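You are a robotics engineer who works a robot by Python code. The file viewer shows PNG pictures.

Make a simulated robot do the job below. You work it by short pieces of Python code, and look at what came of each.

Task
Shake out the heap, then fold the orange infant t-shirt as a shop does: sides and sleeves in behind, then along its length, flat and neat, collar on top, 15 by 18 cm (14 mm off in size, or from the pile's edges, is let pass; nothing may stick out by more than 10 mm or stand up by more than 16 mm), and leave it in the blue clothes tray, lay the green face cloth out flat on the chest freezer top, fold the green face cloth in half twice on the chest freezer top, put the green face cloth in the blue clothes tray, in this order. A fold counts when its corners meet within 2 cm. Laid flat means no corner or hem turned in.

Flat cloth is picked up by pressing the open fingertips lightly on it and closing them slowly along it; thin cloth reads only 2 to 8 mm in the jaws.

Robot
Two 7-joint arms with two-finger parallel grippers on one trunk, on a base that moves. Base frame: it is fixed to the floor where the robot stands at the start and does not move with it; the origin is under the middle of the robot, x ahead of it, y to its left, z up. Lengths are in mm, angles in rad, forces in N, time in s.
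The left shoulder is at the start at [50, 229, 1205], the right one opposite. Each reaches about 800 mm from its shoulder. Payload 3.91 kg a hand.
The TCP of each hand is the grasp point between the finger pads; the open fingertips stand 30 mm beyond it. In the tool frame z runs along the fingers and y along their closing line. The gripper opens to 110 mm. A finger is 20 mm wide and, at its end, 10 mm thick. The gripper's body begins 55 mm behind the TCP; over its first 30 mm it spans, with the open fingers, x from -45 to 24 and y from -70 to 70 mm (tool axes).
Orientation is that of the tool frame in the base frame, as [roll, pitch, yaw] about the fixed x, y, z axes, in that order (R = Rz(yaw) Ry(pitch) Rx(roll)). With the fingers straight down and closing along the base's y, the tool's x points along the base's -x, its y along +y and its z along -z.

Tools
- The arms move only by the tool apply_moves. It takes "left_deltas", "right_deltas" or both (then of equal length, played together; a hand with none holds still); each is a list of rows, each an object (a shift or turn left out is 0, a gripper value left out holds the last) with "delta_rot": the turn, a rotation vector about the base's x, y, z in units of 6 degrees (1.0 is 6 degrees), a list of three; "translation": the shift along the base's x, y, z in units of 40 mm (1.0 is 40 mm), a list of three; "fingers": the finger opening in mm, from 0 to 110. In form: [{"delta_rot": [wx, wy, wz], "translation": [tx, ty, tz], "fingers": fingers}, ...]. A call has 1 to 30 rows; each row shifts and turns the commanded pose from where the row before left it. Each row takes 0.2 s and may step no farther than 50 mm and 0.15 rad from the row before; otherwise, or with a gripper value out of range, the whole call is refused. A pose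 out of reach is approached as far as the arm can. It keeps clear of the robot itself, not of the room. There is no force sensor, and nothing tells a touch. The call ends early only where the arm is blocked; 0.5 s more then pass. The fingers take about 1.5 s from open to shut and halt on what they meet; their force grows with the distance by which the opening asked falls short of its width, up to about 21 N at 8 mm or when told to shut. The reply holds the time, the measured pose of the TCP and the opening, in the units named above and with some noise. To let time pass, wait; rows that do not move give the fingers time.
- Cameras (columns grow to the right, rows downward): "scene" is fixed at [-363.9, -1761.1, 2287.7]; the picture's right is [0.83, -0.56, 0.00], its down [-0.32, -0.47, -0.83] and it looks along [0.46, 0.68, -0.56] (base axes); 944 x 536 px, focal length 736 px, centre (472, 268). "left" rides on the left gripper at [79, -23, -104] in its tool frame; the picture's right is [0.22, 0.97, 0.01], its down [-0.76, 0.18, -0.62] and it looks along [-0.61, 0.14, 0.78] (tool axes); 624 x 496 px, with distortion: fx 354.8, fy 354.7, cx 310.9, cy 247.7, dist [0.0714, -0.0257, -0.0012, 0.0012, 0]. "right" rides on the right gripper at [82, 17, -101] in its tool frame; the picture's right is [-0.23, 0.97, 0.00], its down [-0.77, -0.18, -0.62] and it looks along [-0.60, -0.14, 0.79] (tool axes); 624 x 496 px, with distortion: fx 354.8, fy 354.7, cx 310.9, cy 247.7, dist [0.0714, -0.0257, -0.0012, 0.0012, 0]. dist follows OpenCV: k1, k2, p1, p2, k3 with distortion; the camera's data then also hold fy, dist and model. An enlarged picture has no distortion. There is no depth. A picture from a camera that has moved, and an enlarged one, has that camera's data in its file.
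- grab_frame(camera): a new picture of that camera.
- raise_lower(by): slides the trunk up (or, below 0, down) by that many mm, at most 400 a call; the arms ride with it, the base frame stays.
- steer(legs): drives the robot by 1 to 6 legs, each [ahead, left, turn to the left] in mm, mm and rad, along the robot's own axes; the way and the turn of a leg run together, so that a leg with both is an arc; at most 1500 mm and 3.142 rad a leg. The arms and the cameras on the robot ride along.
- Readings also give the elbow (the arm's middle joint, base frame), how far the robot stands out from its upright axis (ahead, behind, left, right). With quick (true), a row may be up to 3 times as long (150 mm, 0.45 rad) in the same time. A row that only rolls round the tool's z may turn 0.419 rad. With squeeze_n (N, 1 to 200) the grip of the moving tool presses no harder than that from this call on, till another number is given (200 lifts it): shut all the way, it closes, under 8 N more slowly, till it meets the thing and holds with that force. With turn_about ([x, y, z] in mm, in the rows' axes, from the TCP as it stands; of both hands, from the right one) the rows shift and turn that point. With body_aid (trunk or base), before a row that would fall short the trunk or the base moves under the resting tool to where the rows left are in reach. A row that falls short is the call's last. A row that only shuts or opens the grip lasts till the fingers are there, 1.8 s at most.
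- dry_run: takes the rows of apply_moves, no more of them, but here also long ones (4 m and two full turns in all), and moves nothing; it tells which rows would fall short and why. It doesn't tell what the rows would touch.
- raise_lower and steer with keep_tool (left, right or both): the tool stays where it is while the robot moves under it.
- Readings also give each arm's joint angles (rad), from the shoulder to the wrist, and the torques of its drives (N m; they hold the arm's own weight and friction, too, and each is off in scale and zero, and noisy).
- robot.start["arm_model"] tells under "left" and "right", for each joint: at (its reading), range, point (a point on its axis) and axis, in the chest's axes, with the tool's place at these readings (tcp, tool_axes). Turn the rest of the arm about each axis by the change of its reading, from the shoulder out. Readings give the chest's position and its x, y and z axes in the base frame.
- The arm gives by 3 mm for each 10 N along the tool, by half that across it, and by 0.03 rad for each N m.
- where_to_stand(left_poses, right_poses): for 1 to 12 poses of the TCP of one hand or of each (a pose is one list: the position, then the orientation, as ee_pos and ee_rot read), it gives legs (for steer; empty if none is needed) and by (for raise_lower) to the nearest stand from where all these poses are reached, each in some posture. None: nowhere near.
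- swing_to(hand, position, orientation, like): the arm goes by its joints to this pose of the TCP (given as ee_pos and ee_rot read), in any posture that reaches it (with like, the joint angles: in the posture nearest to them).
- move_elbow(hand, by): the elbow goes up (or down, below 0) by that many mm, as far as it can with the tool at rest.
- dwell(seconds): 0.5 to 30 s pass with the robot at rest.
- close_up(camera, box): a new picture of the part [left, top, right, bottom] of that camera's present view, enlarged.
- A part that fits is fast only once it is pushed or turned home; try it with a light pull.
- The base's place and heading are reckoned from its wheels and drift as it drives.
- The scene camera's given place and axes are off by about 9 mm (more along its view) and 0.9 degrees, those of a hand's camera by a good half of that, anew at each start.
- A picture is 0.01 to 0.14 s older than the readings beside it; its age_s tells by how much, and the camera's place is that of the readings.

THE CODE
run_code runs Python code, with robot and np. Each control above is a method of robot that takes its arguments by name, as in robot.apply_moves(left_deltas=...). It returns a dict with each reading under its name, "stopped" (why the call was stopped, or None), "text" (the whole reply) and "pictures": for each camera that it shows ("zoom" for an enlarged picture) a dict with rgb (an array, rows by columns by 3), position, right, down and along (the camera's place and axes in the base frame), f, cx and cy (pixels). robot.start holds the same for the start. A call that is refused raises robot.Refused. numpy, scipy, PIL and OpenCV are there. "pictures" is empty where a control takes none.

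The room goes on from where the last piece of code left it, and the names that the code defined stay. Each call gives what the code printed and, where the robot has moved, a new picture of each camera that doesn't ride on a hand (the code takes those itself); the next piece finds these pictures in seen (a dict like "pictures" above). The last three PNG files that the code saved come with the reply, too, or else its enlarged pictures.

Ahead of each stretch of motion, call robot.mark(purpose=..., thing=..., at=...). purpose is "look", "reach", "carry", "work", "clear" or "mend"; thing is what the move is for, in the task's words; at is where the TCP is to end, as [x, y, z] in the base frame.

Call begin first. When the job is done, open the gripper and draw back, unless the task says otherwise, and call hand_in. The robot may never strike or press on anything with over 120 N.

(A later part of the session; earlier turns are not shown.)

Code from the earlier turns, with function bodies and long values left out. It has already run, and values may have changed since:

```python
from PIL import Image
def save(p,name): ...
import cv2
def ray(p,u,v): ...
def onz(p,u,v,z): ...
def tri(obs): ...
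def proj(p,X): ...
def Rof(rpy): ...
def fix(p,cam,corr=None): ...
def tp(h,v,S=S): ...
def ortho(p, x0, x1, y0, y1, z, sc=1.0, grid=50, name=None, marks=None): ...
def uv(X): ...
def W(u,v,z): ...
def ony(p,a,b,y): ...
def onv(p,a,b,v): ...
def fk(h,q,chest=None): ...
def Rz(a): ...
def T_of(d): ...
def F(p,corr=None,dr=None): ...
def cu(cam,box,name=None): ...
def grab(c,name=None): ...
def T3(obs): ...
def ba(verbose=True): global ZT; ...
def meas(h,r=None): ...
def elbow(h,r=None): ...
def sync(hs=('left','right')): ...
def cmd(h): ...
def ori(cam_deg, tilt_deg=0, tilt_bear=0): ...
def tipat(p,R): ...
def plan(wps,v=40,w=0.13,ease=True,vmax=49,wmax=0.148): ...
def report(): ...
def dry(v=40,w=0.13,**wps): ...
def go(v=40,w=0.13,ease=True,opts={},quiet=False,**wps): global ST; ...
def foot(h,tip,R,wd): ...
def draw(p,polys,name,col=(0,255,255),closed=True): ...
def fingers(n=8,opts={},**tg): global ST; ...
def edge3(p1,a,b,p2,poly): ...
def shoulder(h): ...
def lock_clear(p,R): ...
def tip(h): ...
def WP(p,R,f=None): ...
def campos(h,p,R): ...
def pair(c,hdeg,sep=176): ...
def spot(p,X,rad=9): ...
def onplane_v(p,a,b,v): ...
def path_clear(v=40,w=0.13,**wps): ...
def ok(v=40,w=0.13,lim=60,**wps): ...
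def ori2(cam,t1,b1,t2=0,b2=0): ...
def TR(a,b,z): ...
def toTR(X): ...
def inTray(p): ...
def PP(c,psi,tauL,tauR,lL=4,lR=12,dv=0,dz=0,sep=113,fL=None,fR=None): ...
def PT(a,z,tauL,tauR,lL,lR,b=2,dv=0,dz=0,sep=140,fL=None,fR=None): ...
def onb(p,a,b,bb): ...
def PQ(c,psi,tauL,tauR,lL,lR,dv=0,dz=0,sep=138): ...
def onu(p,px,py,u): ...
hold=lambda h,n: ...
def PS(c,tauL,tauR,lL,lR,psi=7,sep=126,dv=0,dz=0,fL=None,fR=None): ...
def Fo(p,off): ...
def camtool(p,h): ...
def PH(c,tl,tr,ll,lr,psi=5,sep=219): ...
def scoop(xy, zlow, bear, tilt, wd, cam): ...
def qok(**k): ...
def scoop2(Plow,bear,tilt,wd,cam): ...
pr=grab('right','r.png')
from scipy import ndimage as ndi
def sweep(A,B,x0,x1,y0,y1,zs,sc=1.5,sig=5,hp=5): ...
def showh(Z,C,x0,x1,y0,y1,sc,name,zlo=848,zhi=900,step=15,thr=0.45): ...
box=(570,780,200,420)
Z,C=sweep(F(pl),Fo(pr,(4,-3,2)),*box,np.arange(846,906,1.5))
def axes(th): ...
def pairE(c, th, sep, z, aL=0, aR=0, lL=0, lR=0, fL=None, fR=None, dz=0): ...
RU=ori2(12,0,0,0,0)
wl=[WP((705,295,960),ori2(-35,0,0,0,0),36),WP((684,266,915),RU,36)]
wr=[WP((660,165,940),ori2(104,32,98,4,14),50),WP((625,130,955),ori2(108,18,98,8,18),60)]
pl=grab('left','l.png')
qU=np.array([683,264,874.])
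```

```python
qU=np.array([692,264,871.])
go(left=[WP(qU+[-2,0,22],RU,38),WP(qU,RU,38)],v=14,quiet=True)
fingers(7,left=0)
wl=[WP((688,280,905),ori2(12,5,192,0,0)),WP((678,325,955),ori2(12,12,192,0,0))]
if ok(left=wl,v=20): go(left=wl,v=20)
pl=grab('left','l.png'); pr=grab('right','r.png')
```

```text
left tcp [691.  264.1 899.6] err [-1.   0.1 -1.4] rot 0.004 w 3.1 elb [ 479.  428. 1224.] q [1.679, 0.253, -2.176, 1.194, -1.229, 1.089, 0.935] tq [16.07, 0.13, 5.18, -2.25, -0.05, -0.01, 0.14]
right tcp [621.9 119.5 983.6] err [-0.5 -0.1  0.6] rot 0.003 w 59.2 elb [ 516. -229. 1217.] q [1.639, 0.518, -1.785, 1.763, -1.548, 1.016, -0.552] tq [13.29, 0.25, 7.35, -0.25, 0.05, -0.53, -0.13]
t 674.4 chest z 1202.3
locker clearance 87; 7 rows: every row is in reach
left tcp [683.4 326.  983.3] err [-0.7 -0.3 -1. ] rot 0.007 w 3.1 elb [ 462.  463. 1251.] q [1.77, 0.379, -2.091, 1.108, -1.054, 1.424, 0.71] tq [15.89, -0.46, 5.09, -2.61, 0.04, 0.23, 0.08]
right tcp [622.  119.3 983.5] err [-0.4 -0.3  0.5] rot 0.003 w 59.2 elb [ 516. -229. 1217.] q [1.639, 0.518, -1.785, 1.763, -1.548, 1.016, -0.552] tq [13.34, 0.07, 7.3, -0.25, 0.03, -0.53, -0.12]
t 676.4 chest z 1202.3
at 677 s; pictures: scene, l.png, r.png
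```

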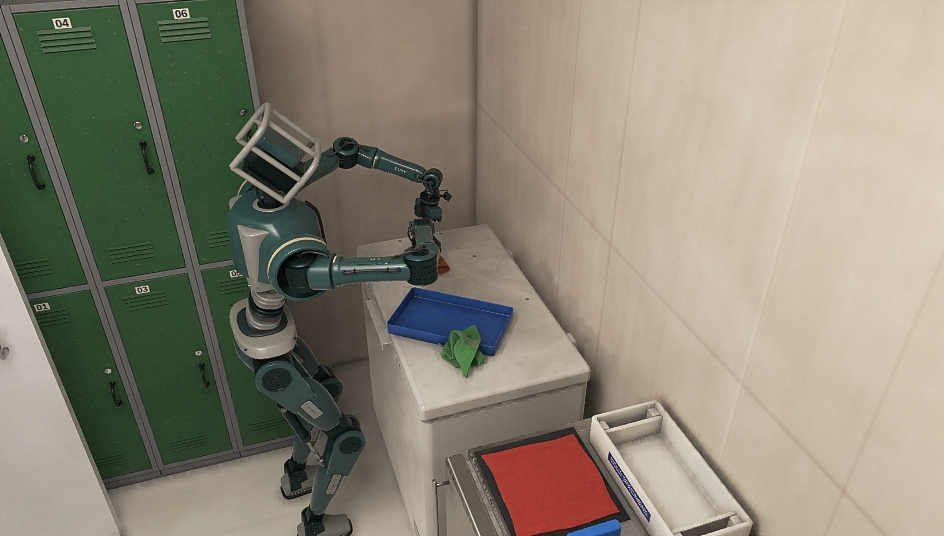

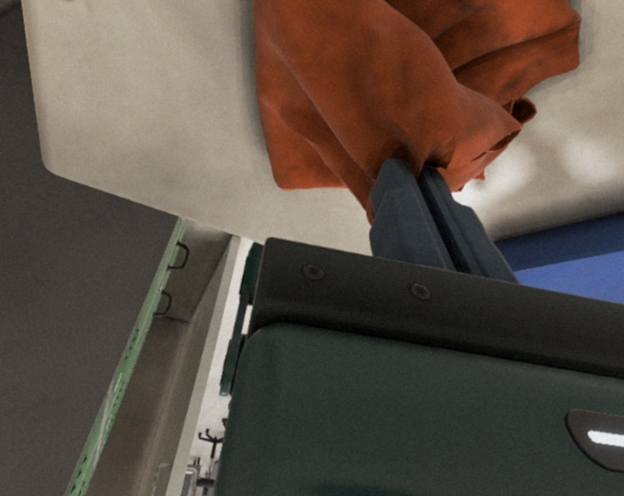

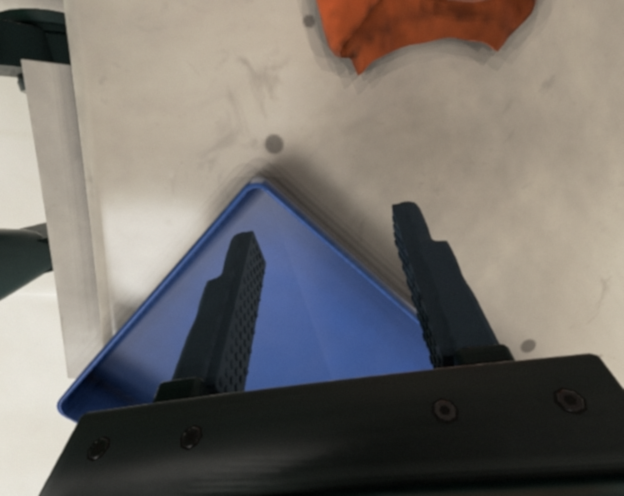

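```python
RP=ori2(103,12,60,0,0)
wl=[WP((660,385,995),ori2(12,18,192,0,0)),WP((642,450,965),ori2(13,22,193,0,0)),WP((628,505,905),ori2(13,25,193,4,103))]
wr=[WP((640,160,950),ori2(106,16,85,4,18),64),WP((668,215,935),RP,66),WP((688,250,915),RP,66)]
if ok(left=wl,right=wr,v=26):
    robot.mark(purpose='mend',thing='orange infant t-shirt, lengthwise fold opened',at=W(640,505,932).tolist())
    go(left=wl,right=wr,v=26)
pl=grab('left','l.png'); pr=grab('right','r.png')
ortho(F(pr),540,800,180,440,860,2.8,grid=20,name='or.png');
```

```text
locker clearance 70; 10 rows: every row is in reach
left tcp [639.5 505.7 930.7] err [-1.3 -0.2 -1.4] rot 0.007 w 3.1 elb [ 437.  514. 1207.] q [1.627, 0.562, -2.178, 0.838, -1.066, 1.62, 0.295] tq [16.12, 0.34, 3.93, -2.5, -0.06, 0.44, 0.15]
right tcp [684.4 244.1 944.9] err [-0.4 -0.5  0.6] rot 0.007 w 66.0 elb [ 529.  -51. 1189.] q [1.541, -0.059, -1.794, 1.007, -1.496, 1.162, -0.635] tq [15.64, 0.5, 5.93, -0.34, -0.04, -0.44, -0.07]
t 679.4 chest z 1203.1
at 679 s; pictures: scene, l.png, r.png, or.png
```

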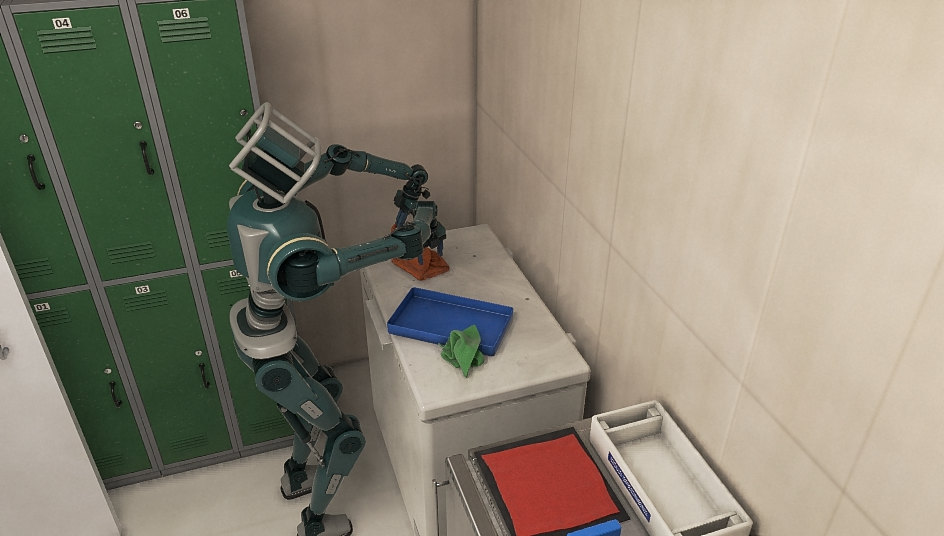

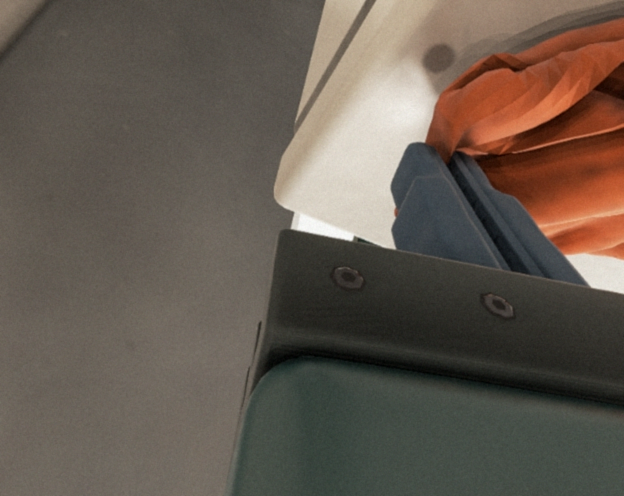

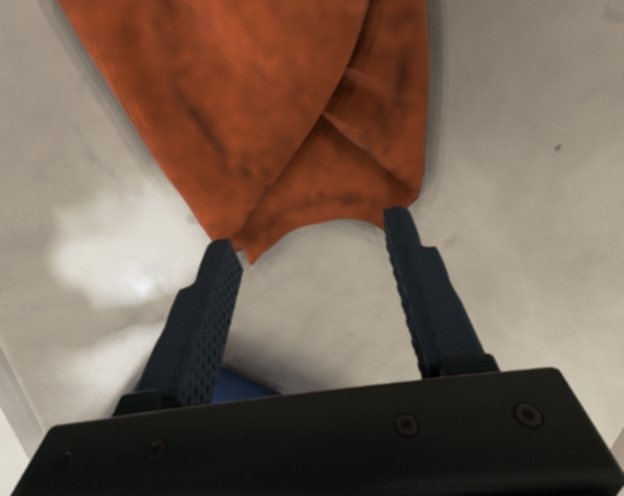

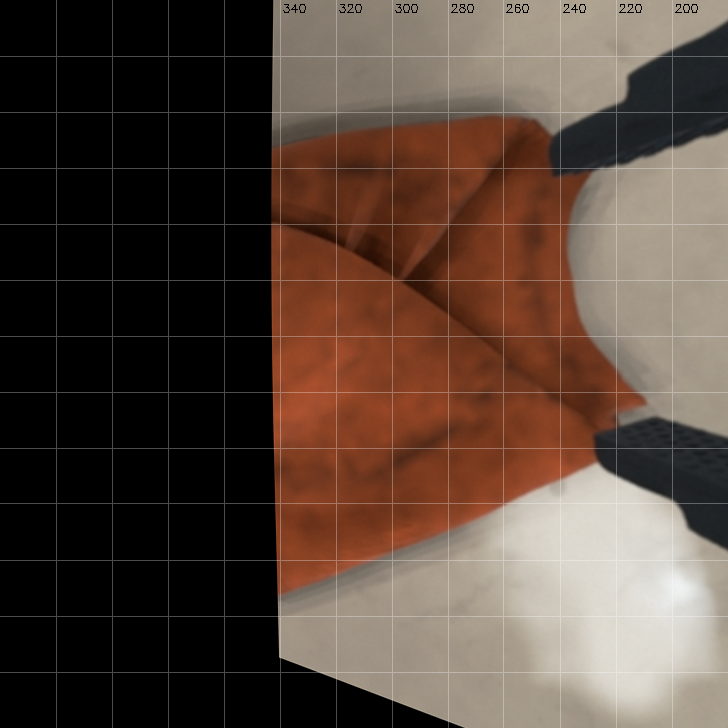

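```python
R1=ori2(107,12,107,0,0); R2=ori2(122,2,122,0,0)
c0=np.array([695,258,861.]); c1=np.array([688,256,861.]); c2=np.array([764,128,859.3])
wr1=[WP(c0+[-2,-3,24],R1,80),WP(c0,R1,80),WP(c1,R1,104)]
wr2=[WP((715,205,860.5),ori2(112,8,112,0,0),104),WP(c2,R2,104)]
wl2=[WP((630,465,885),ori2(19,23,199,2,109)),WP((617,384,872),ori2(30,17,210,0,0))]
print(ok(right=wr1+wr2,left=[(None,None,None)]*3+wl2,v=[22,12,1.6,18,18]))
```

```text
locker clearance 62; 18 rows: every row is in reach
True
at 679 s; pictures: scene
```

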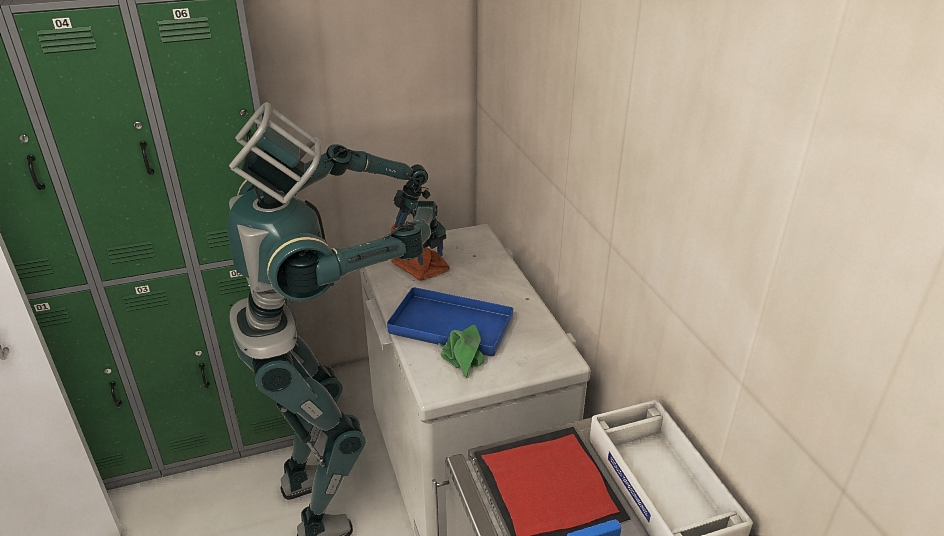

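```python
c0=np.array([695,258,859.6]); c1=np.array([688,256,859.6]); c2=np.array([764,128,858])
robot.mark(purpose='work',thing='shoulder folds of the orange infant t-shirt, spread to width',at=W(*tipat(c1,R1)).tolist())
go(right=[WP(c0+[-2,-3,24],R1,80),WP(c0,R1,80)],v=[22,10],quiet=True)
go(right=[WP(c1,R1,104)],v=1.6,ease=False)
pr=grab('right','r.png')
ortho(F(pr),560,800,180,360,860,3,grid=20,name='or.png');
```

```text
left tcp [639.7 505.5 931. ] err [-1.1 -0.3 -1.1] rot 0.007 w 3.1 elb [ 437.  514. 1207.] q [1.627, 0.562, -2.178, 0.838, -1.066, 1.62, 0.295] tq [15.76, -0.25, 3.97, -2.63, -0.08, 0.47, 0.11]
right tcp [689.3 250.1 889.5] err [-0.5  0.1  0.6] rot 0.009 w 104.1 elb [ 510.   -9. 1143.] q [1.381, -0.204, -1.742, 0.607, -1.386, 1.232, -0.995] tq [15.56, -0.96, 4.18, 0.06, 0.17, -0.29, -0.09]
t 682.2 chest z 1203.1
at 682 s; pictures: scene, r.png, or.png
```

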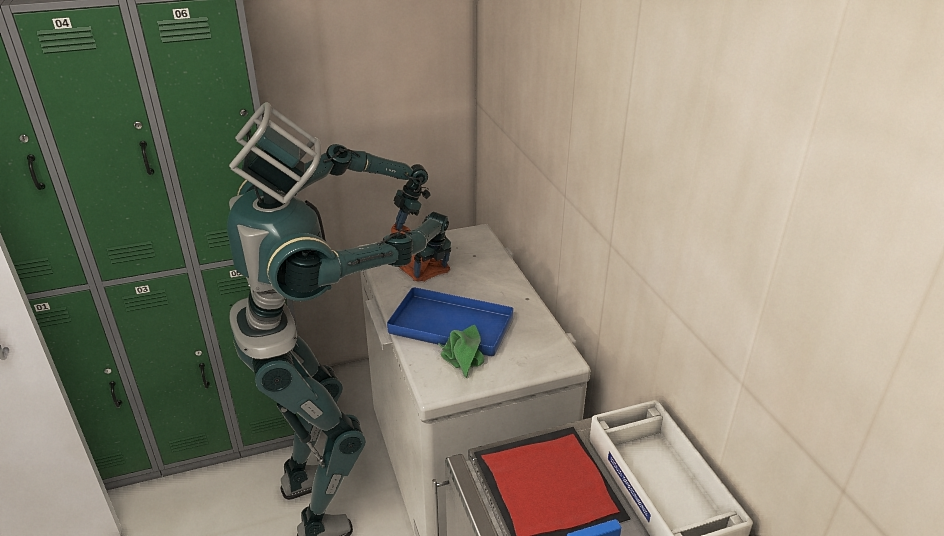

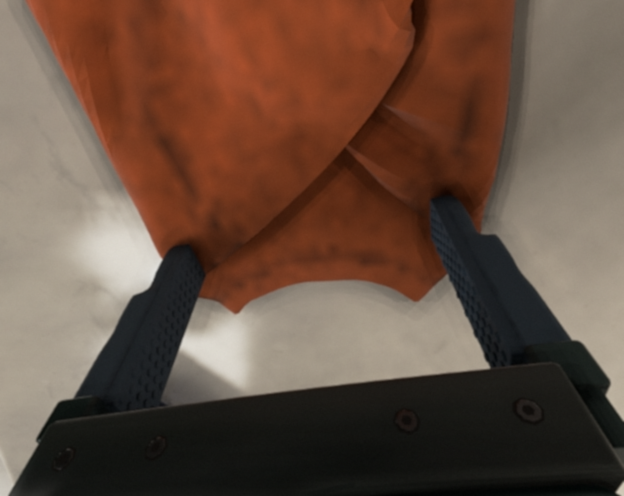

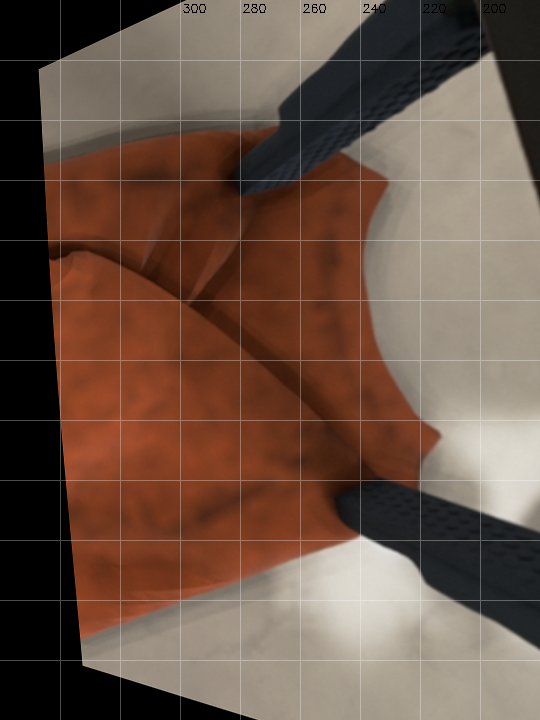

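```python
wr2=[WP((715,205,859.2),ori2(112,8,112,0,0),104),WP(c2,R2,104)]
wl2=[WP((630,468,885),ori2(19,23,199,2,109)),WP((617,384,872),ori2(30,17,210,0,0))]
robot.mark(purpose='carry',thing='orange infant t-shirt, slid to where both hands reach',at=W(*tipat(c2,R2)).tolist())
if ok(right=wr2,left=wl2,v=16): go(right=wr2,left=wl2,v=16)
pl=grab('left','l.png'); pr=grab('right','r.png'); pz3=cu('scene',[385,225,505,315],'z3.png')
```

```text
locker clearance 62; 10 rows: every row is in reach
left tcp [623.9 387.9 900.1] err [-0.7 -0.5 -0.6] rot 0.005 w 3.1 elb [ 430.  524. 1220.] q [1.684, 0.606, -2.187, 1.295, -1.042, 1.246, 0.915] tq [13.93, -0.1, 5.55, -1.83, 0.22, 0.23, 0.1]
right tcp [763.5 127.1 888.5] err [-1.   0.   0.5] rot 0.006 w 104.1 elb [ 519.  -35. 1145.] q [1.398, -0.115, -1.778, 0.412, -1.428, 1.34, -1.504] tq [16.55, -0.09, 3.11, -0.39, 0.05, -0.17, -0.08]
t 684.8 chest z 1201.9
at 685 s; pictures: scene, l.png, r.png, z3.png
```

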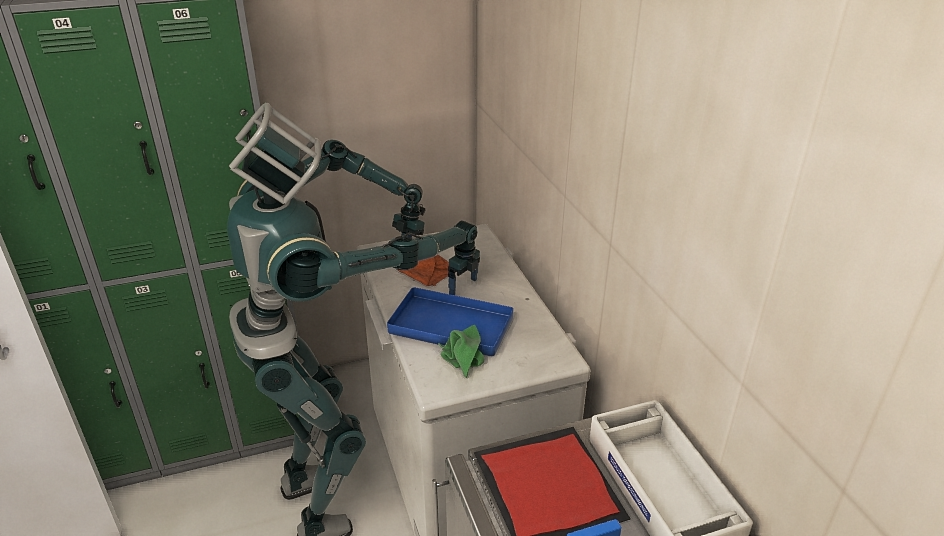

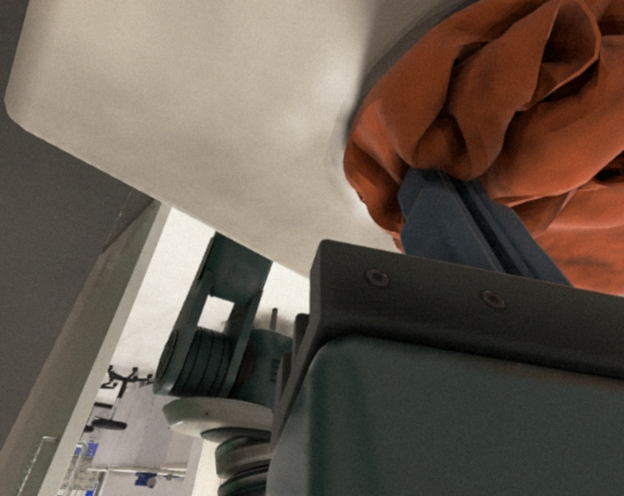

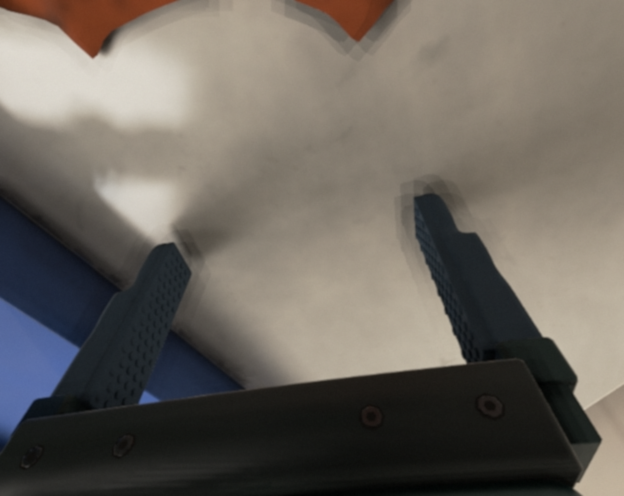

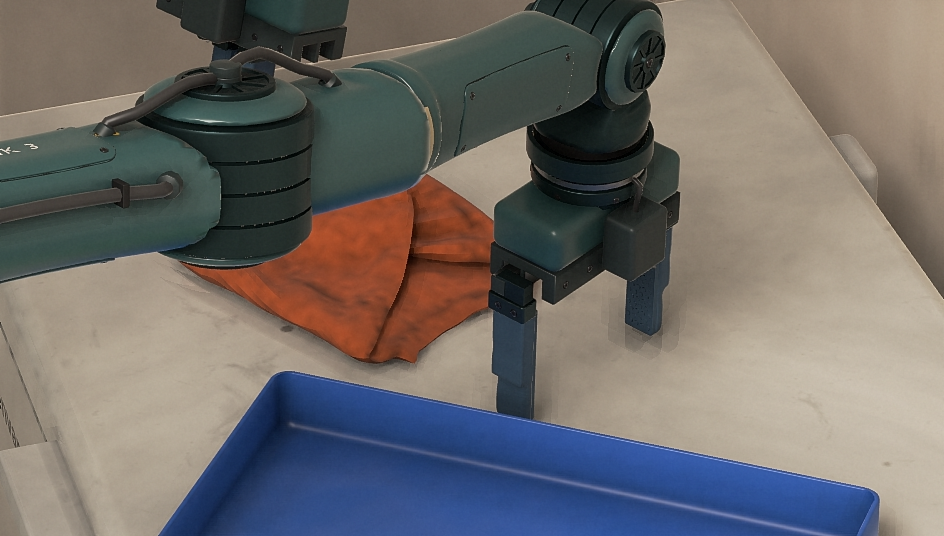

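```python
R1=ori2(114,10,114,0,0)
wl=[WP((622,410,930),ori2(26,20,206,0,0)),WP((618,465,935),ori2(22,25,202,2,112))]
wr=[WP((745,165,895),ori2(119,5,119,0,0),90),WP((700,235,905),R1,76)]
robot.mark(purpose='mend',thing='shoulders of the orange infant t-shirt',at=W(698,245,885).tolist())
if ok(right=wr,left=wl,v=24): go(right=wr,left=wl,v=24)
pl=grab('left','l.png'); pr=grab('right','r.png')
ortho(F(pr),560,800,160,360,860,3,grid=20,name='or.png');
```

```text
locker clearance 62; 8 rows: every row is in reach
left tcp [628.9 467.7 960.9] err [-1.3 -1.1 -1.3] rot 0.008 w 3.1 elb [ 424.  530. 1229.] q [1.719, 0.632, -2.152, 1.037, -0.997, 1.607, 0.557] tq [15.45, -0.72, 4.99, -2.3, 0.05, 0.43, 0.12]
right tcp [701.4 230.  934.7] err [-0.8 -0.2  0.2] rot 0.006 w 76.1 elb [ 519.  -23. 1168.] q [1.468, -0.155, -1.712, 0.663, -1.377, 1.339, -1.101] tq [15.79, -0.97, 4.83, -0.19, 0.21, -0.15, -0.07]
t 687.2 chest z 1201.9
at 687 s; pictures: scene, l.png, r.png, or.png
```

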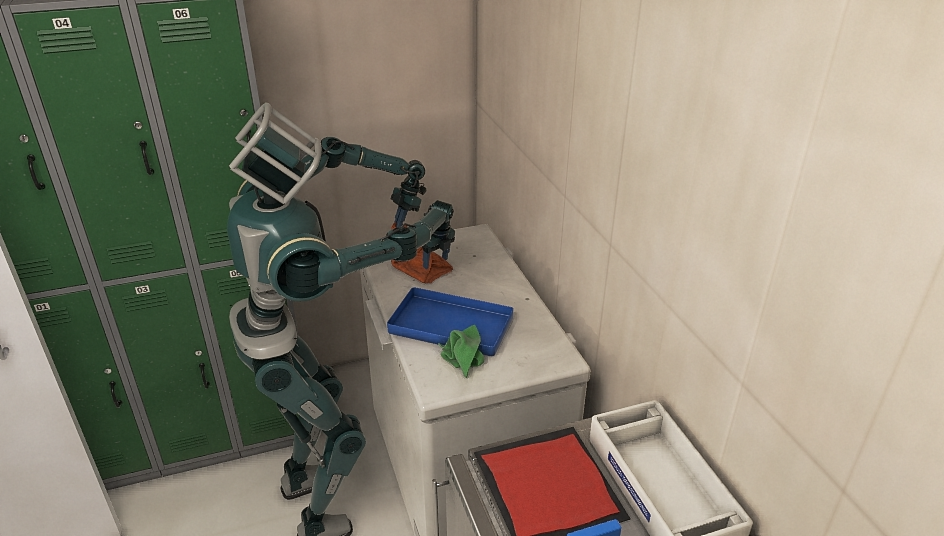

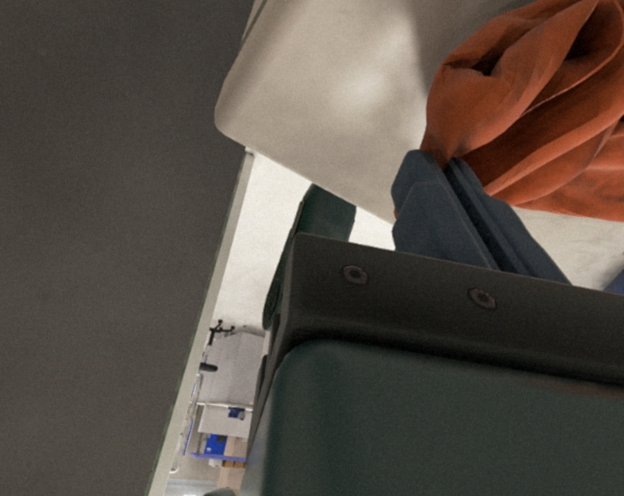

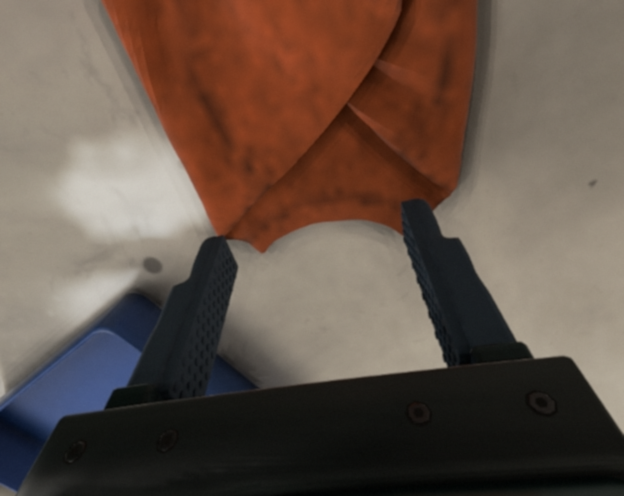

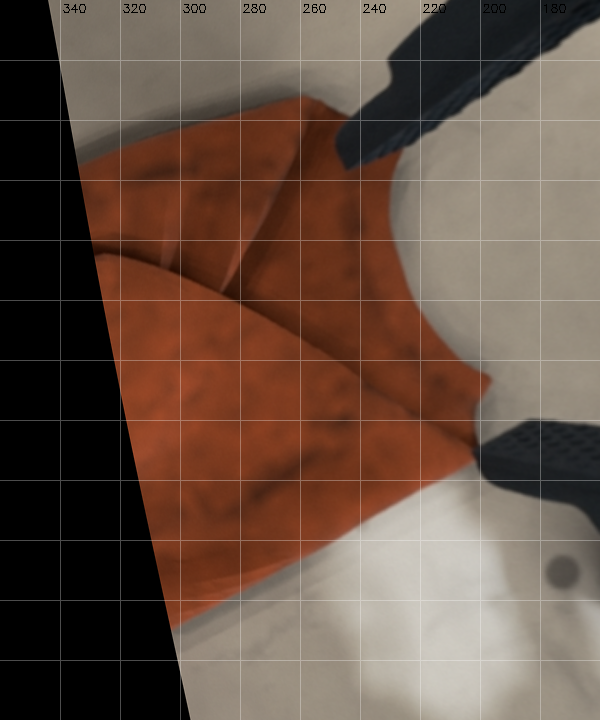

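```python
R1=ori2(113,10,113,0,0)
c0=np.array([699.5,250,855.5])
go(right=[WP(c0+[0,-2,20],R1,82),WP(c0,R1,82)],v=[22,10])
wr=[WP((716,216,855.0),ori2(115,8,115,0,0),82)]
wl=[WP((620,455,920),ori2(24,24,204,2,112))]
robot.mark(purpose='carry',thing='orange infant t-shirt, slid to where both hands reach',at=W(763,130,885).tolist())
if ok(right=wr,left=wl,v=14): go(right=wr,left=wl,v=14)
pr=grab('right','r.png')
```

```text
left tcp [628.6 467.7 961. ] err [-1.5 -1.1 -1.2] rot 0.008 w 3.1 elb [ 424.  530. 1229.] q [1.719, 0.632, -2.152, 1.037, -0.997, 1.607, 0.557] tq [15.1, -0.92, 4.67, -2.12, 0.1, 0.39, 0.08]
right tcp [701.1 244.4 885.7] err [-0.4 -0.8  0.7] rot 0.004 w 82.3 elb [ 499.   15. 1139.] q [1.363, -0.29, -1.73, 0.412, -1.395, 1.285, -1.199] tq [14.39, -1.04, 3.27, -0.29, 0.08, -0.16, -0.15]
t 689.1 chest z 1201.9
locker clearance 64; 4 rows: every row is in reach
left tcp [630.8 458.3 945.9] err [-0.7 -0.8 -1.5] rot 0.003 w 3.1 elb [ 425.  529. 1223.] q [1.693, 0.625, -2.147, 1.049, -0.997, 1.555, 0.606] tq [15.39, 0.08, 4.59, -2.0, 0.03, 0.36, 0.1]
right tcp [717.3 211.4 885.6] err [-0.5 -0.8  0.9] rot 0.003 w 82.3 elb [ 509.   -7. 1141.] q [1.375, -0.213, -1.74, 0.469, -1.405, 1.299, -1.25] tq [14.39, -0.41, 2.94, -0.85, -0.12, -0.07, -0.15]
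t 690.3 chest z 1201.9
at 690 s; pictures: scene, r.png
```

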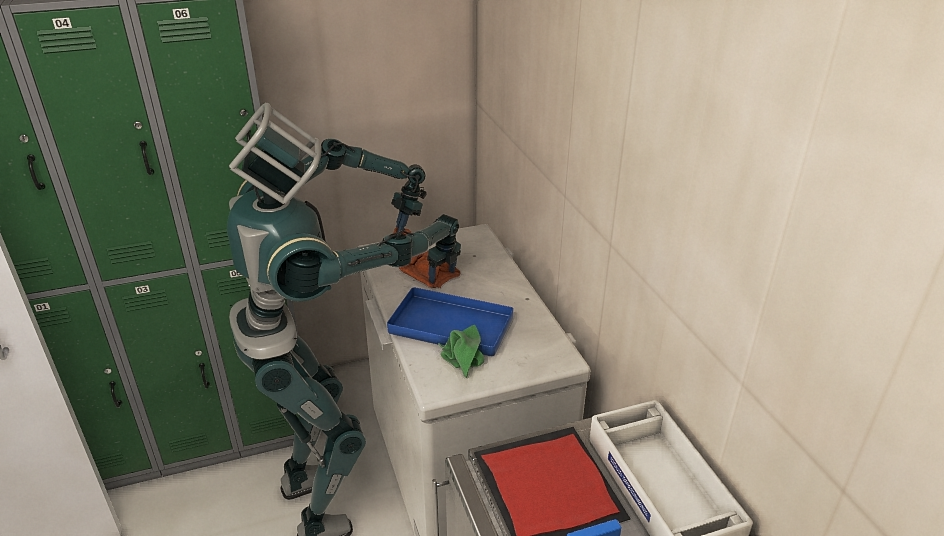

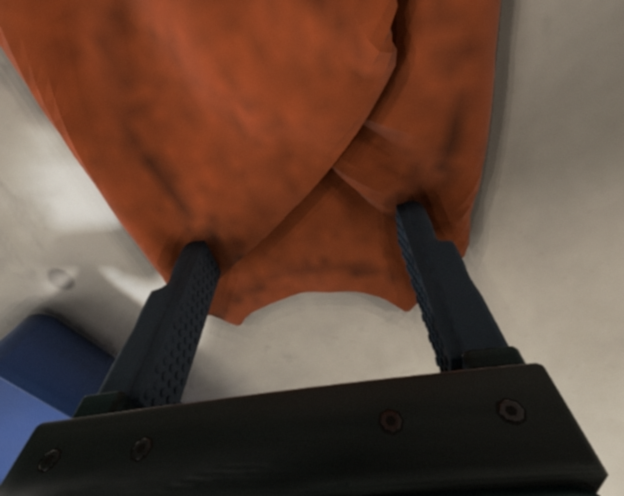

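```python
R2=ori2(120,1,120,0,0); c2=np.array([760,142,854.])
wr=[WP((738,178,854.4),ori2(118,4,118,0,0),82),WP(c2,R2,82),(None,None,None)]
wl=[WP((620,430,900),ori2(27,21,207,0,112)),WP((619,392,885),ori2(30,18,210,0,112)),WP((618,386,868),ori2(30,17,210,0,112))]
if ok(right=wr,left=wl,v=14): go(right=wr,left=wl,v=14)
pl=grab('left','l.png'); pr=grab('right','r.png'); pz3=cu('scene',[385,225,505,315],'z3.png')
```

```text
locker clearance 61; 9 rows: every row is in reach
left tcp [624.2 389.6 895.9] err [-1.4 -0.7 -0.8] rot 0.004 w 3.1 elb [ 429.  526. 1217.] q [1.667, 0.609, -2.178, 1.286, -1.052, 1.241, 0.908] tq [14.57, 0.27, 5.17, -1.31, 0.04, 0.19, 0.17]
right tcp [760.1 140.1 885.3] err [-0.2 -1.4  1.3] rot 0.002 w 82.3 elb [ 514.  -16. 1142.] q [1.382, -0.18, -1.782, 0.339, -1.449, 1.339, -1.477] tq [14.63, -0.04, 2.13, -0.87, -0.27, -0.22, -0.08]
t 692.7 chest z 1202.9
at 693 s; pictures: scene, l.png, r.png, z3.png
```

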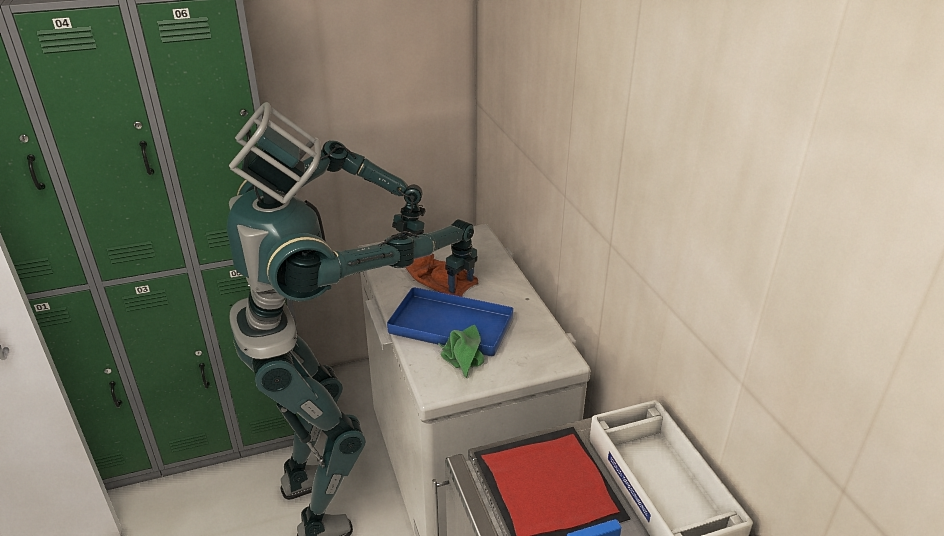

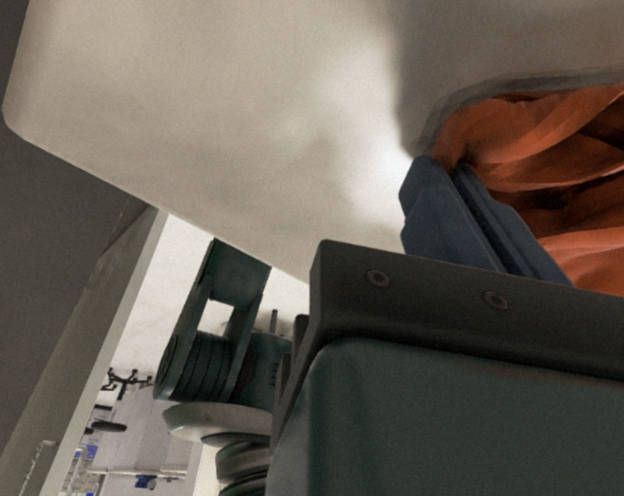

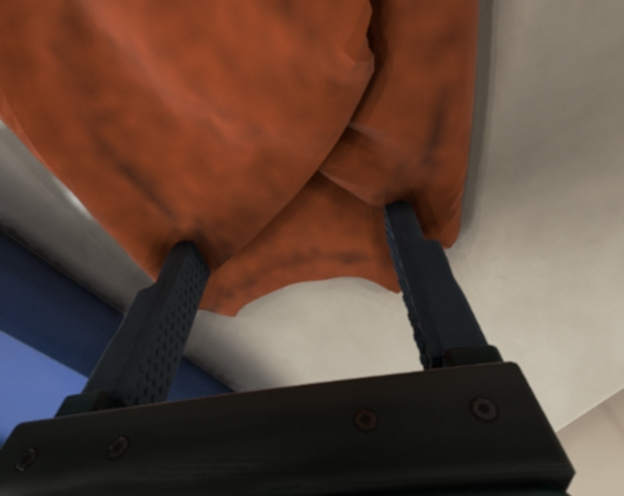

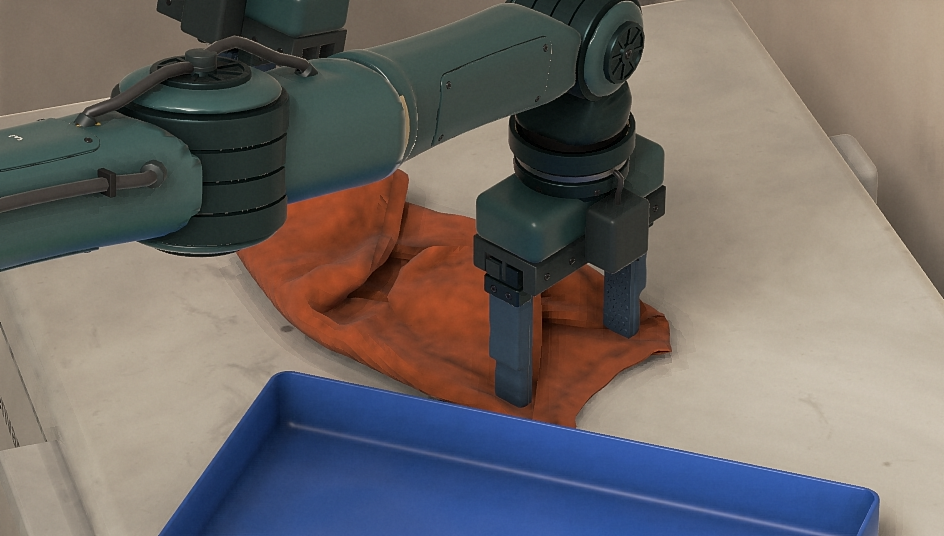

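```python
RL_=ori2(30,17,210,0,112)
wl=[WP((616,390,866),RL_,18),WP((615,394,890),RL_,26),WP((660,400,945),ori2(0,12,200,0,0),34),WP((715,385,975),ori2(-50,0,200,0,0),36)]
wr=[WP(c2+[0,0,14],R2,82),WP(c2+[-8,4,45],ori2(120,4,60,0,0),70),WP((690,185,945),ori2(120,10,80,0,0),50),WP((625,235,965),ori2(120,14,100,4,30),36)]
if ok(right=wr,left=wl,v=[6,16,30,30],w=0.14):
    robot.mark(purpose='mend',thing='near hem flap of the orange infant t-shirt',at=W(625,230,995).tolist())
    go(right=wr,left=wl,v=[6,16,30,30],w=0.14)
pl=grab('left','l.png'); pr=grab('right','r.png'); pz3=cu('scene',[385,225,505,315],'z3.png')
```

```text
locker clearance 59; 16 rows: every row is in reach
at 693 s; pictures: scene, l.png, r.png, z3.png
```

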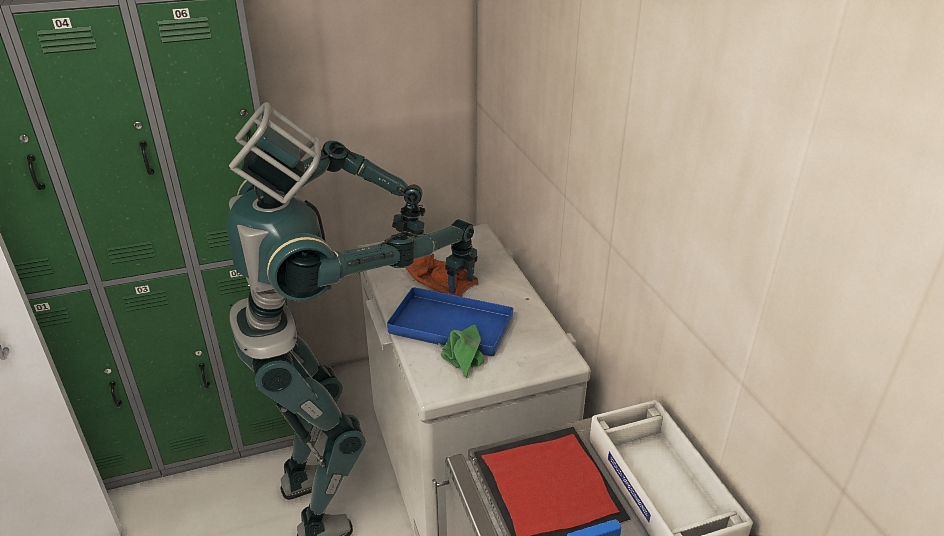

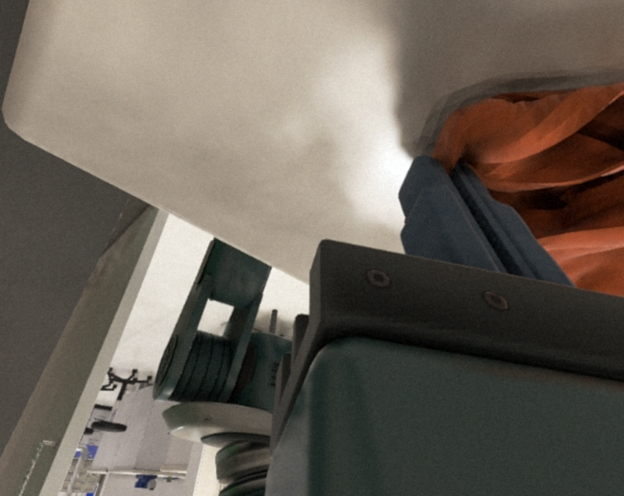

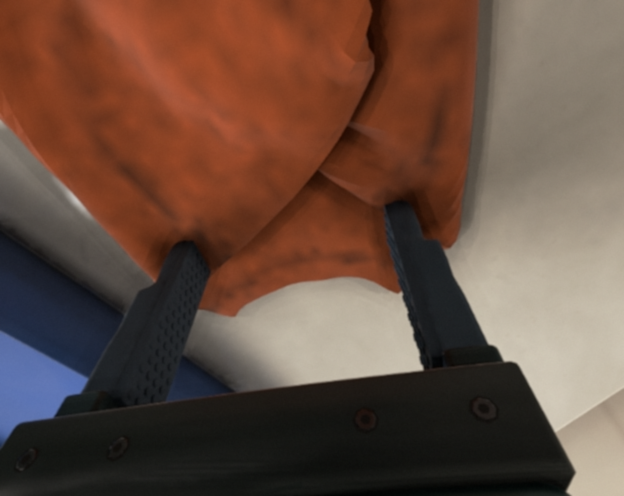

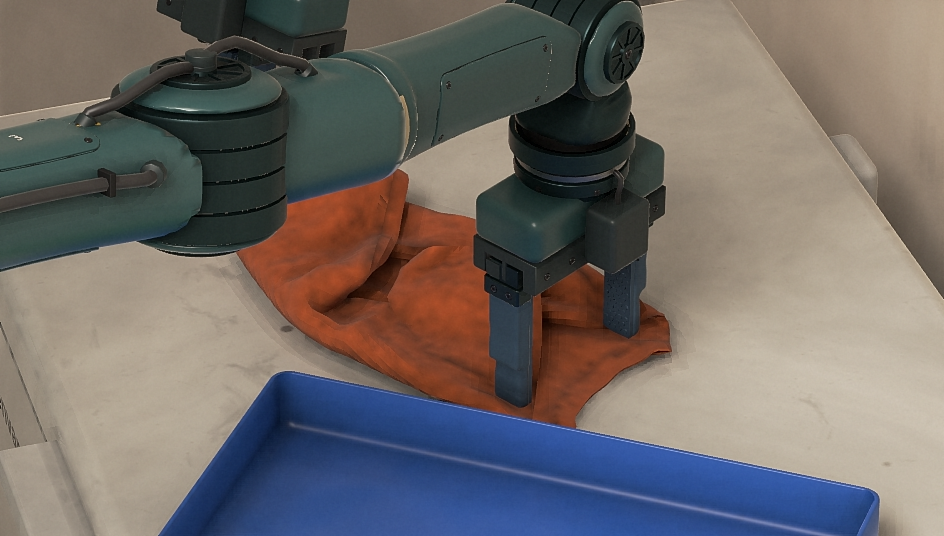

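```python
RL_=ori2(30,22,210,0,112)
wl=[WP((616,390,867),RL_,18),WP((619,396,890),RL_,26),WP((665,400,945),ori2(0,14,200,0,0),34),WP((715,385,975),ori2(-50,0,200,0,0),36)]
if ok(right=wr,left=wl,v=[6,16,30,30],w=0.14):
    robot.mark(purpose='mend',thing='near hem flap of the orange infant t-shirt',at=W(625,230,995).tolist())
    go(right=wr,left=wl,v=[6,16,30,30],w=0.14)
pl=grab('left','l.png'); pr=grab('right','r.png'); pz3=cu('scene',[385,225,505,315],'z3.png')
```

```text
locker clearance 63; 16 rows: every row is in reach
left tcp [ 714.4  384.4 1004.6] err [-0.6 -0.6 -0.4] rot 0.004 w 35.2 elb [ 442.  499. 1254.] q [1.782, 0.513, -2.009, 1.148, -1.262, 1.349, -0.408] tq [15.24, -1.39, 5.58, -2.22, -0.07, 0.03, 0.14]
right tcp [623.3 226.  993.9] err [-1.2 -0.8  0. ] rot 0.003 w 36.3 elb [ 537. -111. 1216.] q [1.621, 0.136, -1.726, 1.403, -1.45, 1.164, -0.75] tq [14.73, 0.06, 7.1, -0.79, 0.11, -0.33, -0.12]
t 696.6 chest z 1203.6
at 697 s; pictures: scene, l.png, r.png, z3.png
```

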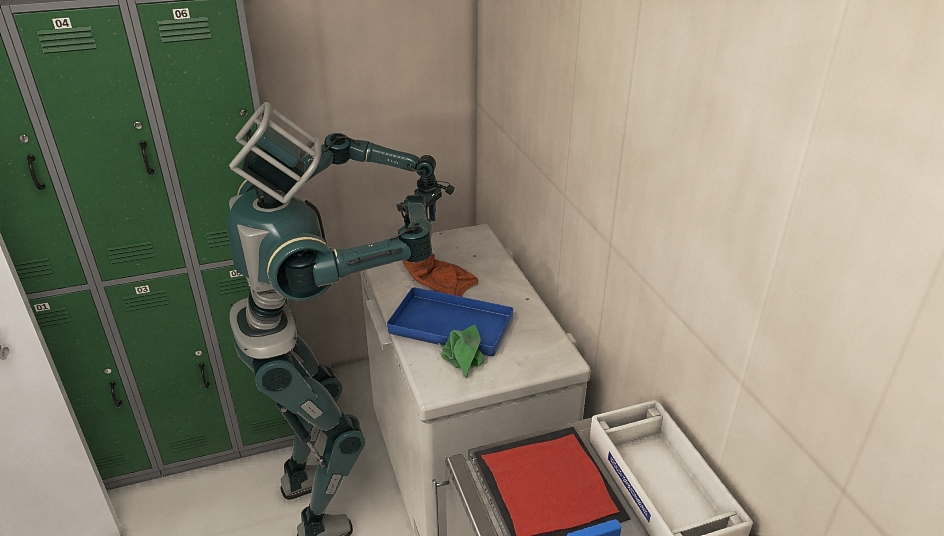

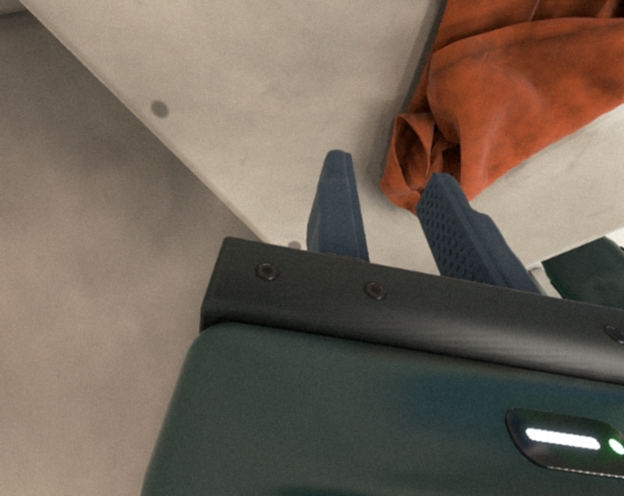

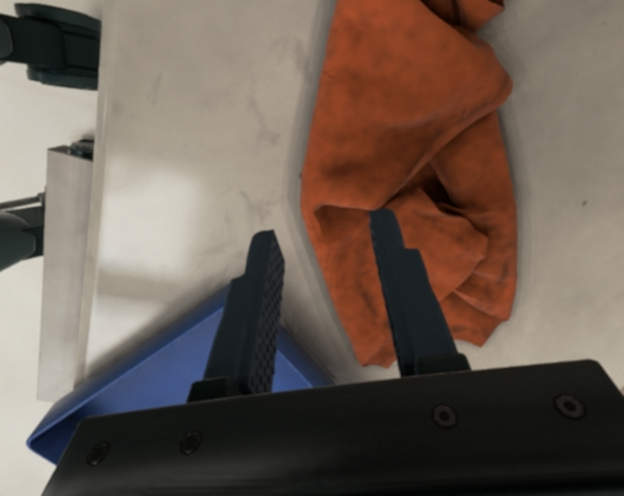

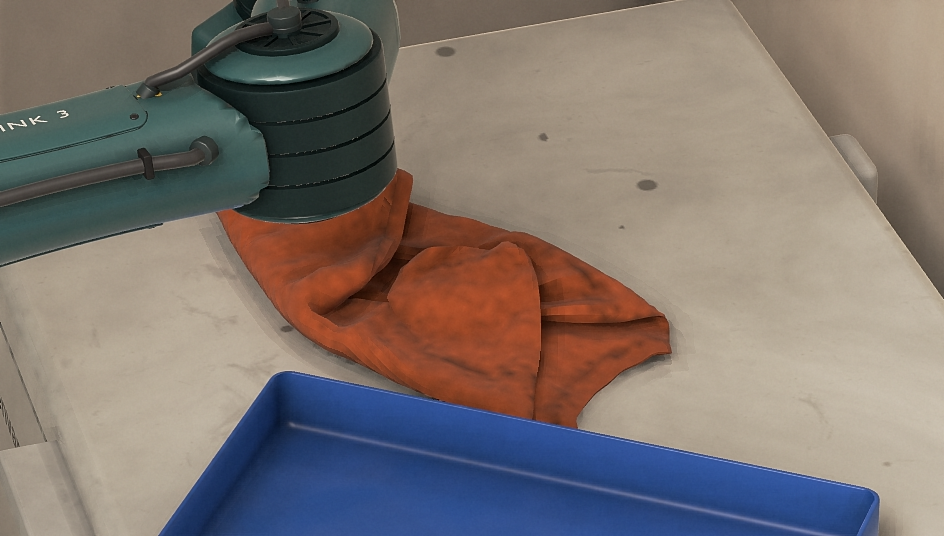

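```python
ortho(F(pl),540,800,200,460,866,2.8,grid=20,name='ol.png');
ortho(F(pr),540,860,60,420,862,2.2,grid=20,name='or.png');
pl2=cu('left',[360,0,624,230],'l2.png')
```

```text
at 697 s; pictures: ol.png, or.png, l2.png
```

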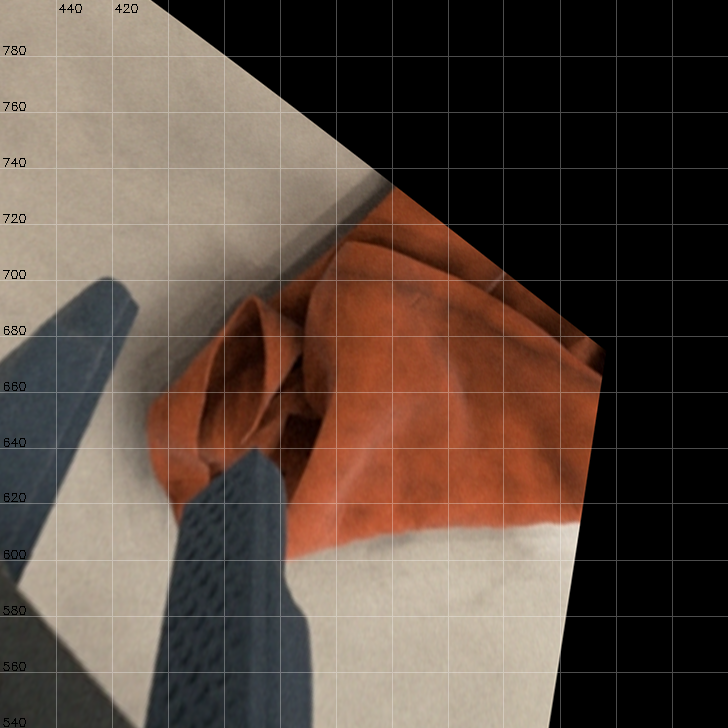

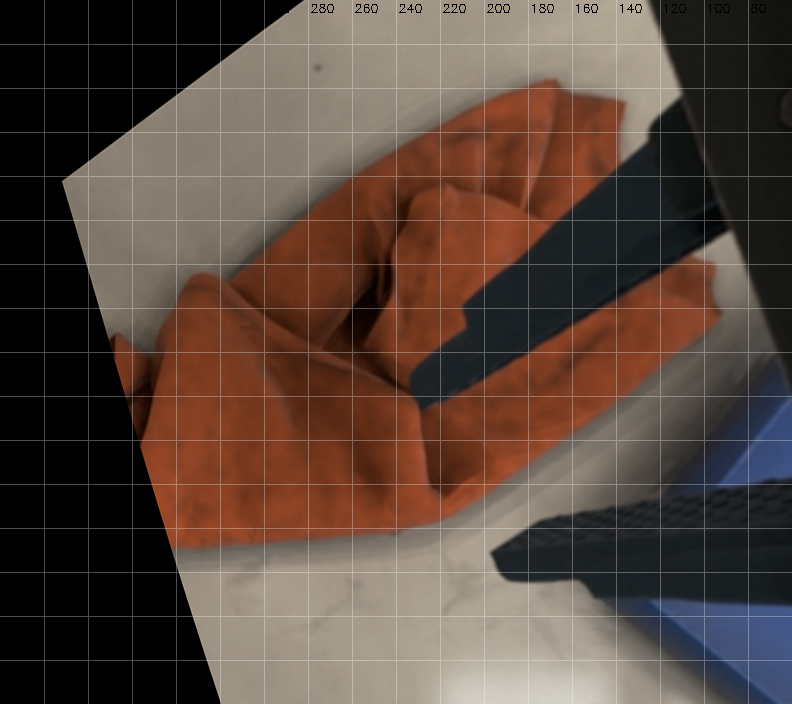

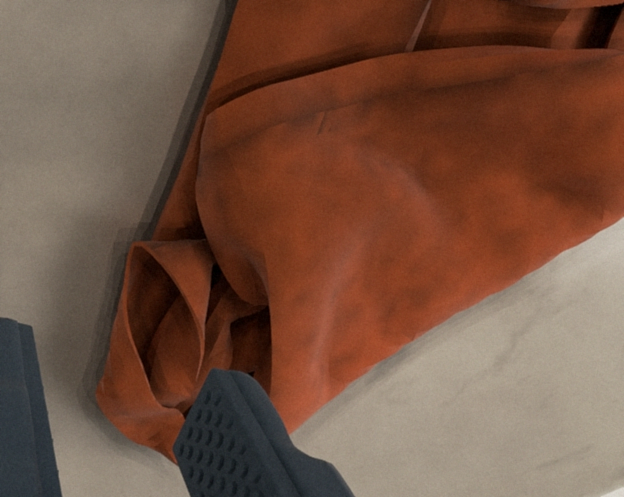

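```python
print('near corner',T3([(pl2,206,117),(pz3,411,176)]),T3([(pl2,206,117),(pr,512,90)]))
print('far',T3([(pl2,135,245),(pr,503,10)]))
RK=ori2(62,26,62,0,0); qK=np.array([712,325,871.])
draw(pr,foot('right',qK,RK,34),'d1.png')
wl=[WP((725,410,975),ori2(-45,0,200,4,20),36),WP((738,440,975),ori2(-40,0,200,8,20),36)]
wr=[WP((690,290,915),ori2(80,24,70,0,0),34),WP(qK+[-4,-8,24],RK,34)]
print(ok(left=wl+[(None,None,None)],right=wr+[WP(qK,RK,34)],v=26,w=0.14))
```

```text
near corner (array([717.6, 337.3, 876.4]), [1.1, 1.1]) (array([721.2, 332. , 884.3]), [6.9, 6.9])
far (array([699.8, 365.3, 878. ]), [4.4, 4.4])
locker clearance 70; 10 rows: every row is in reach
True
at 697 s; pictures: scene, d1.png
```

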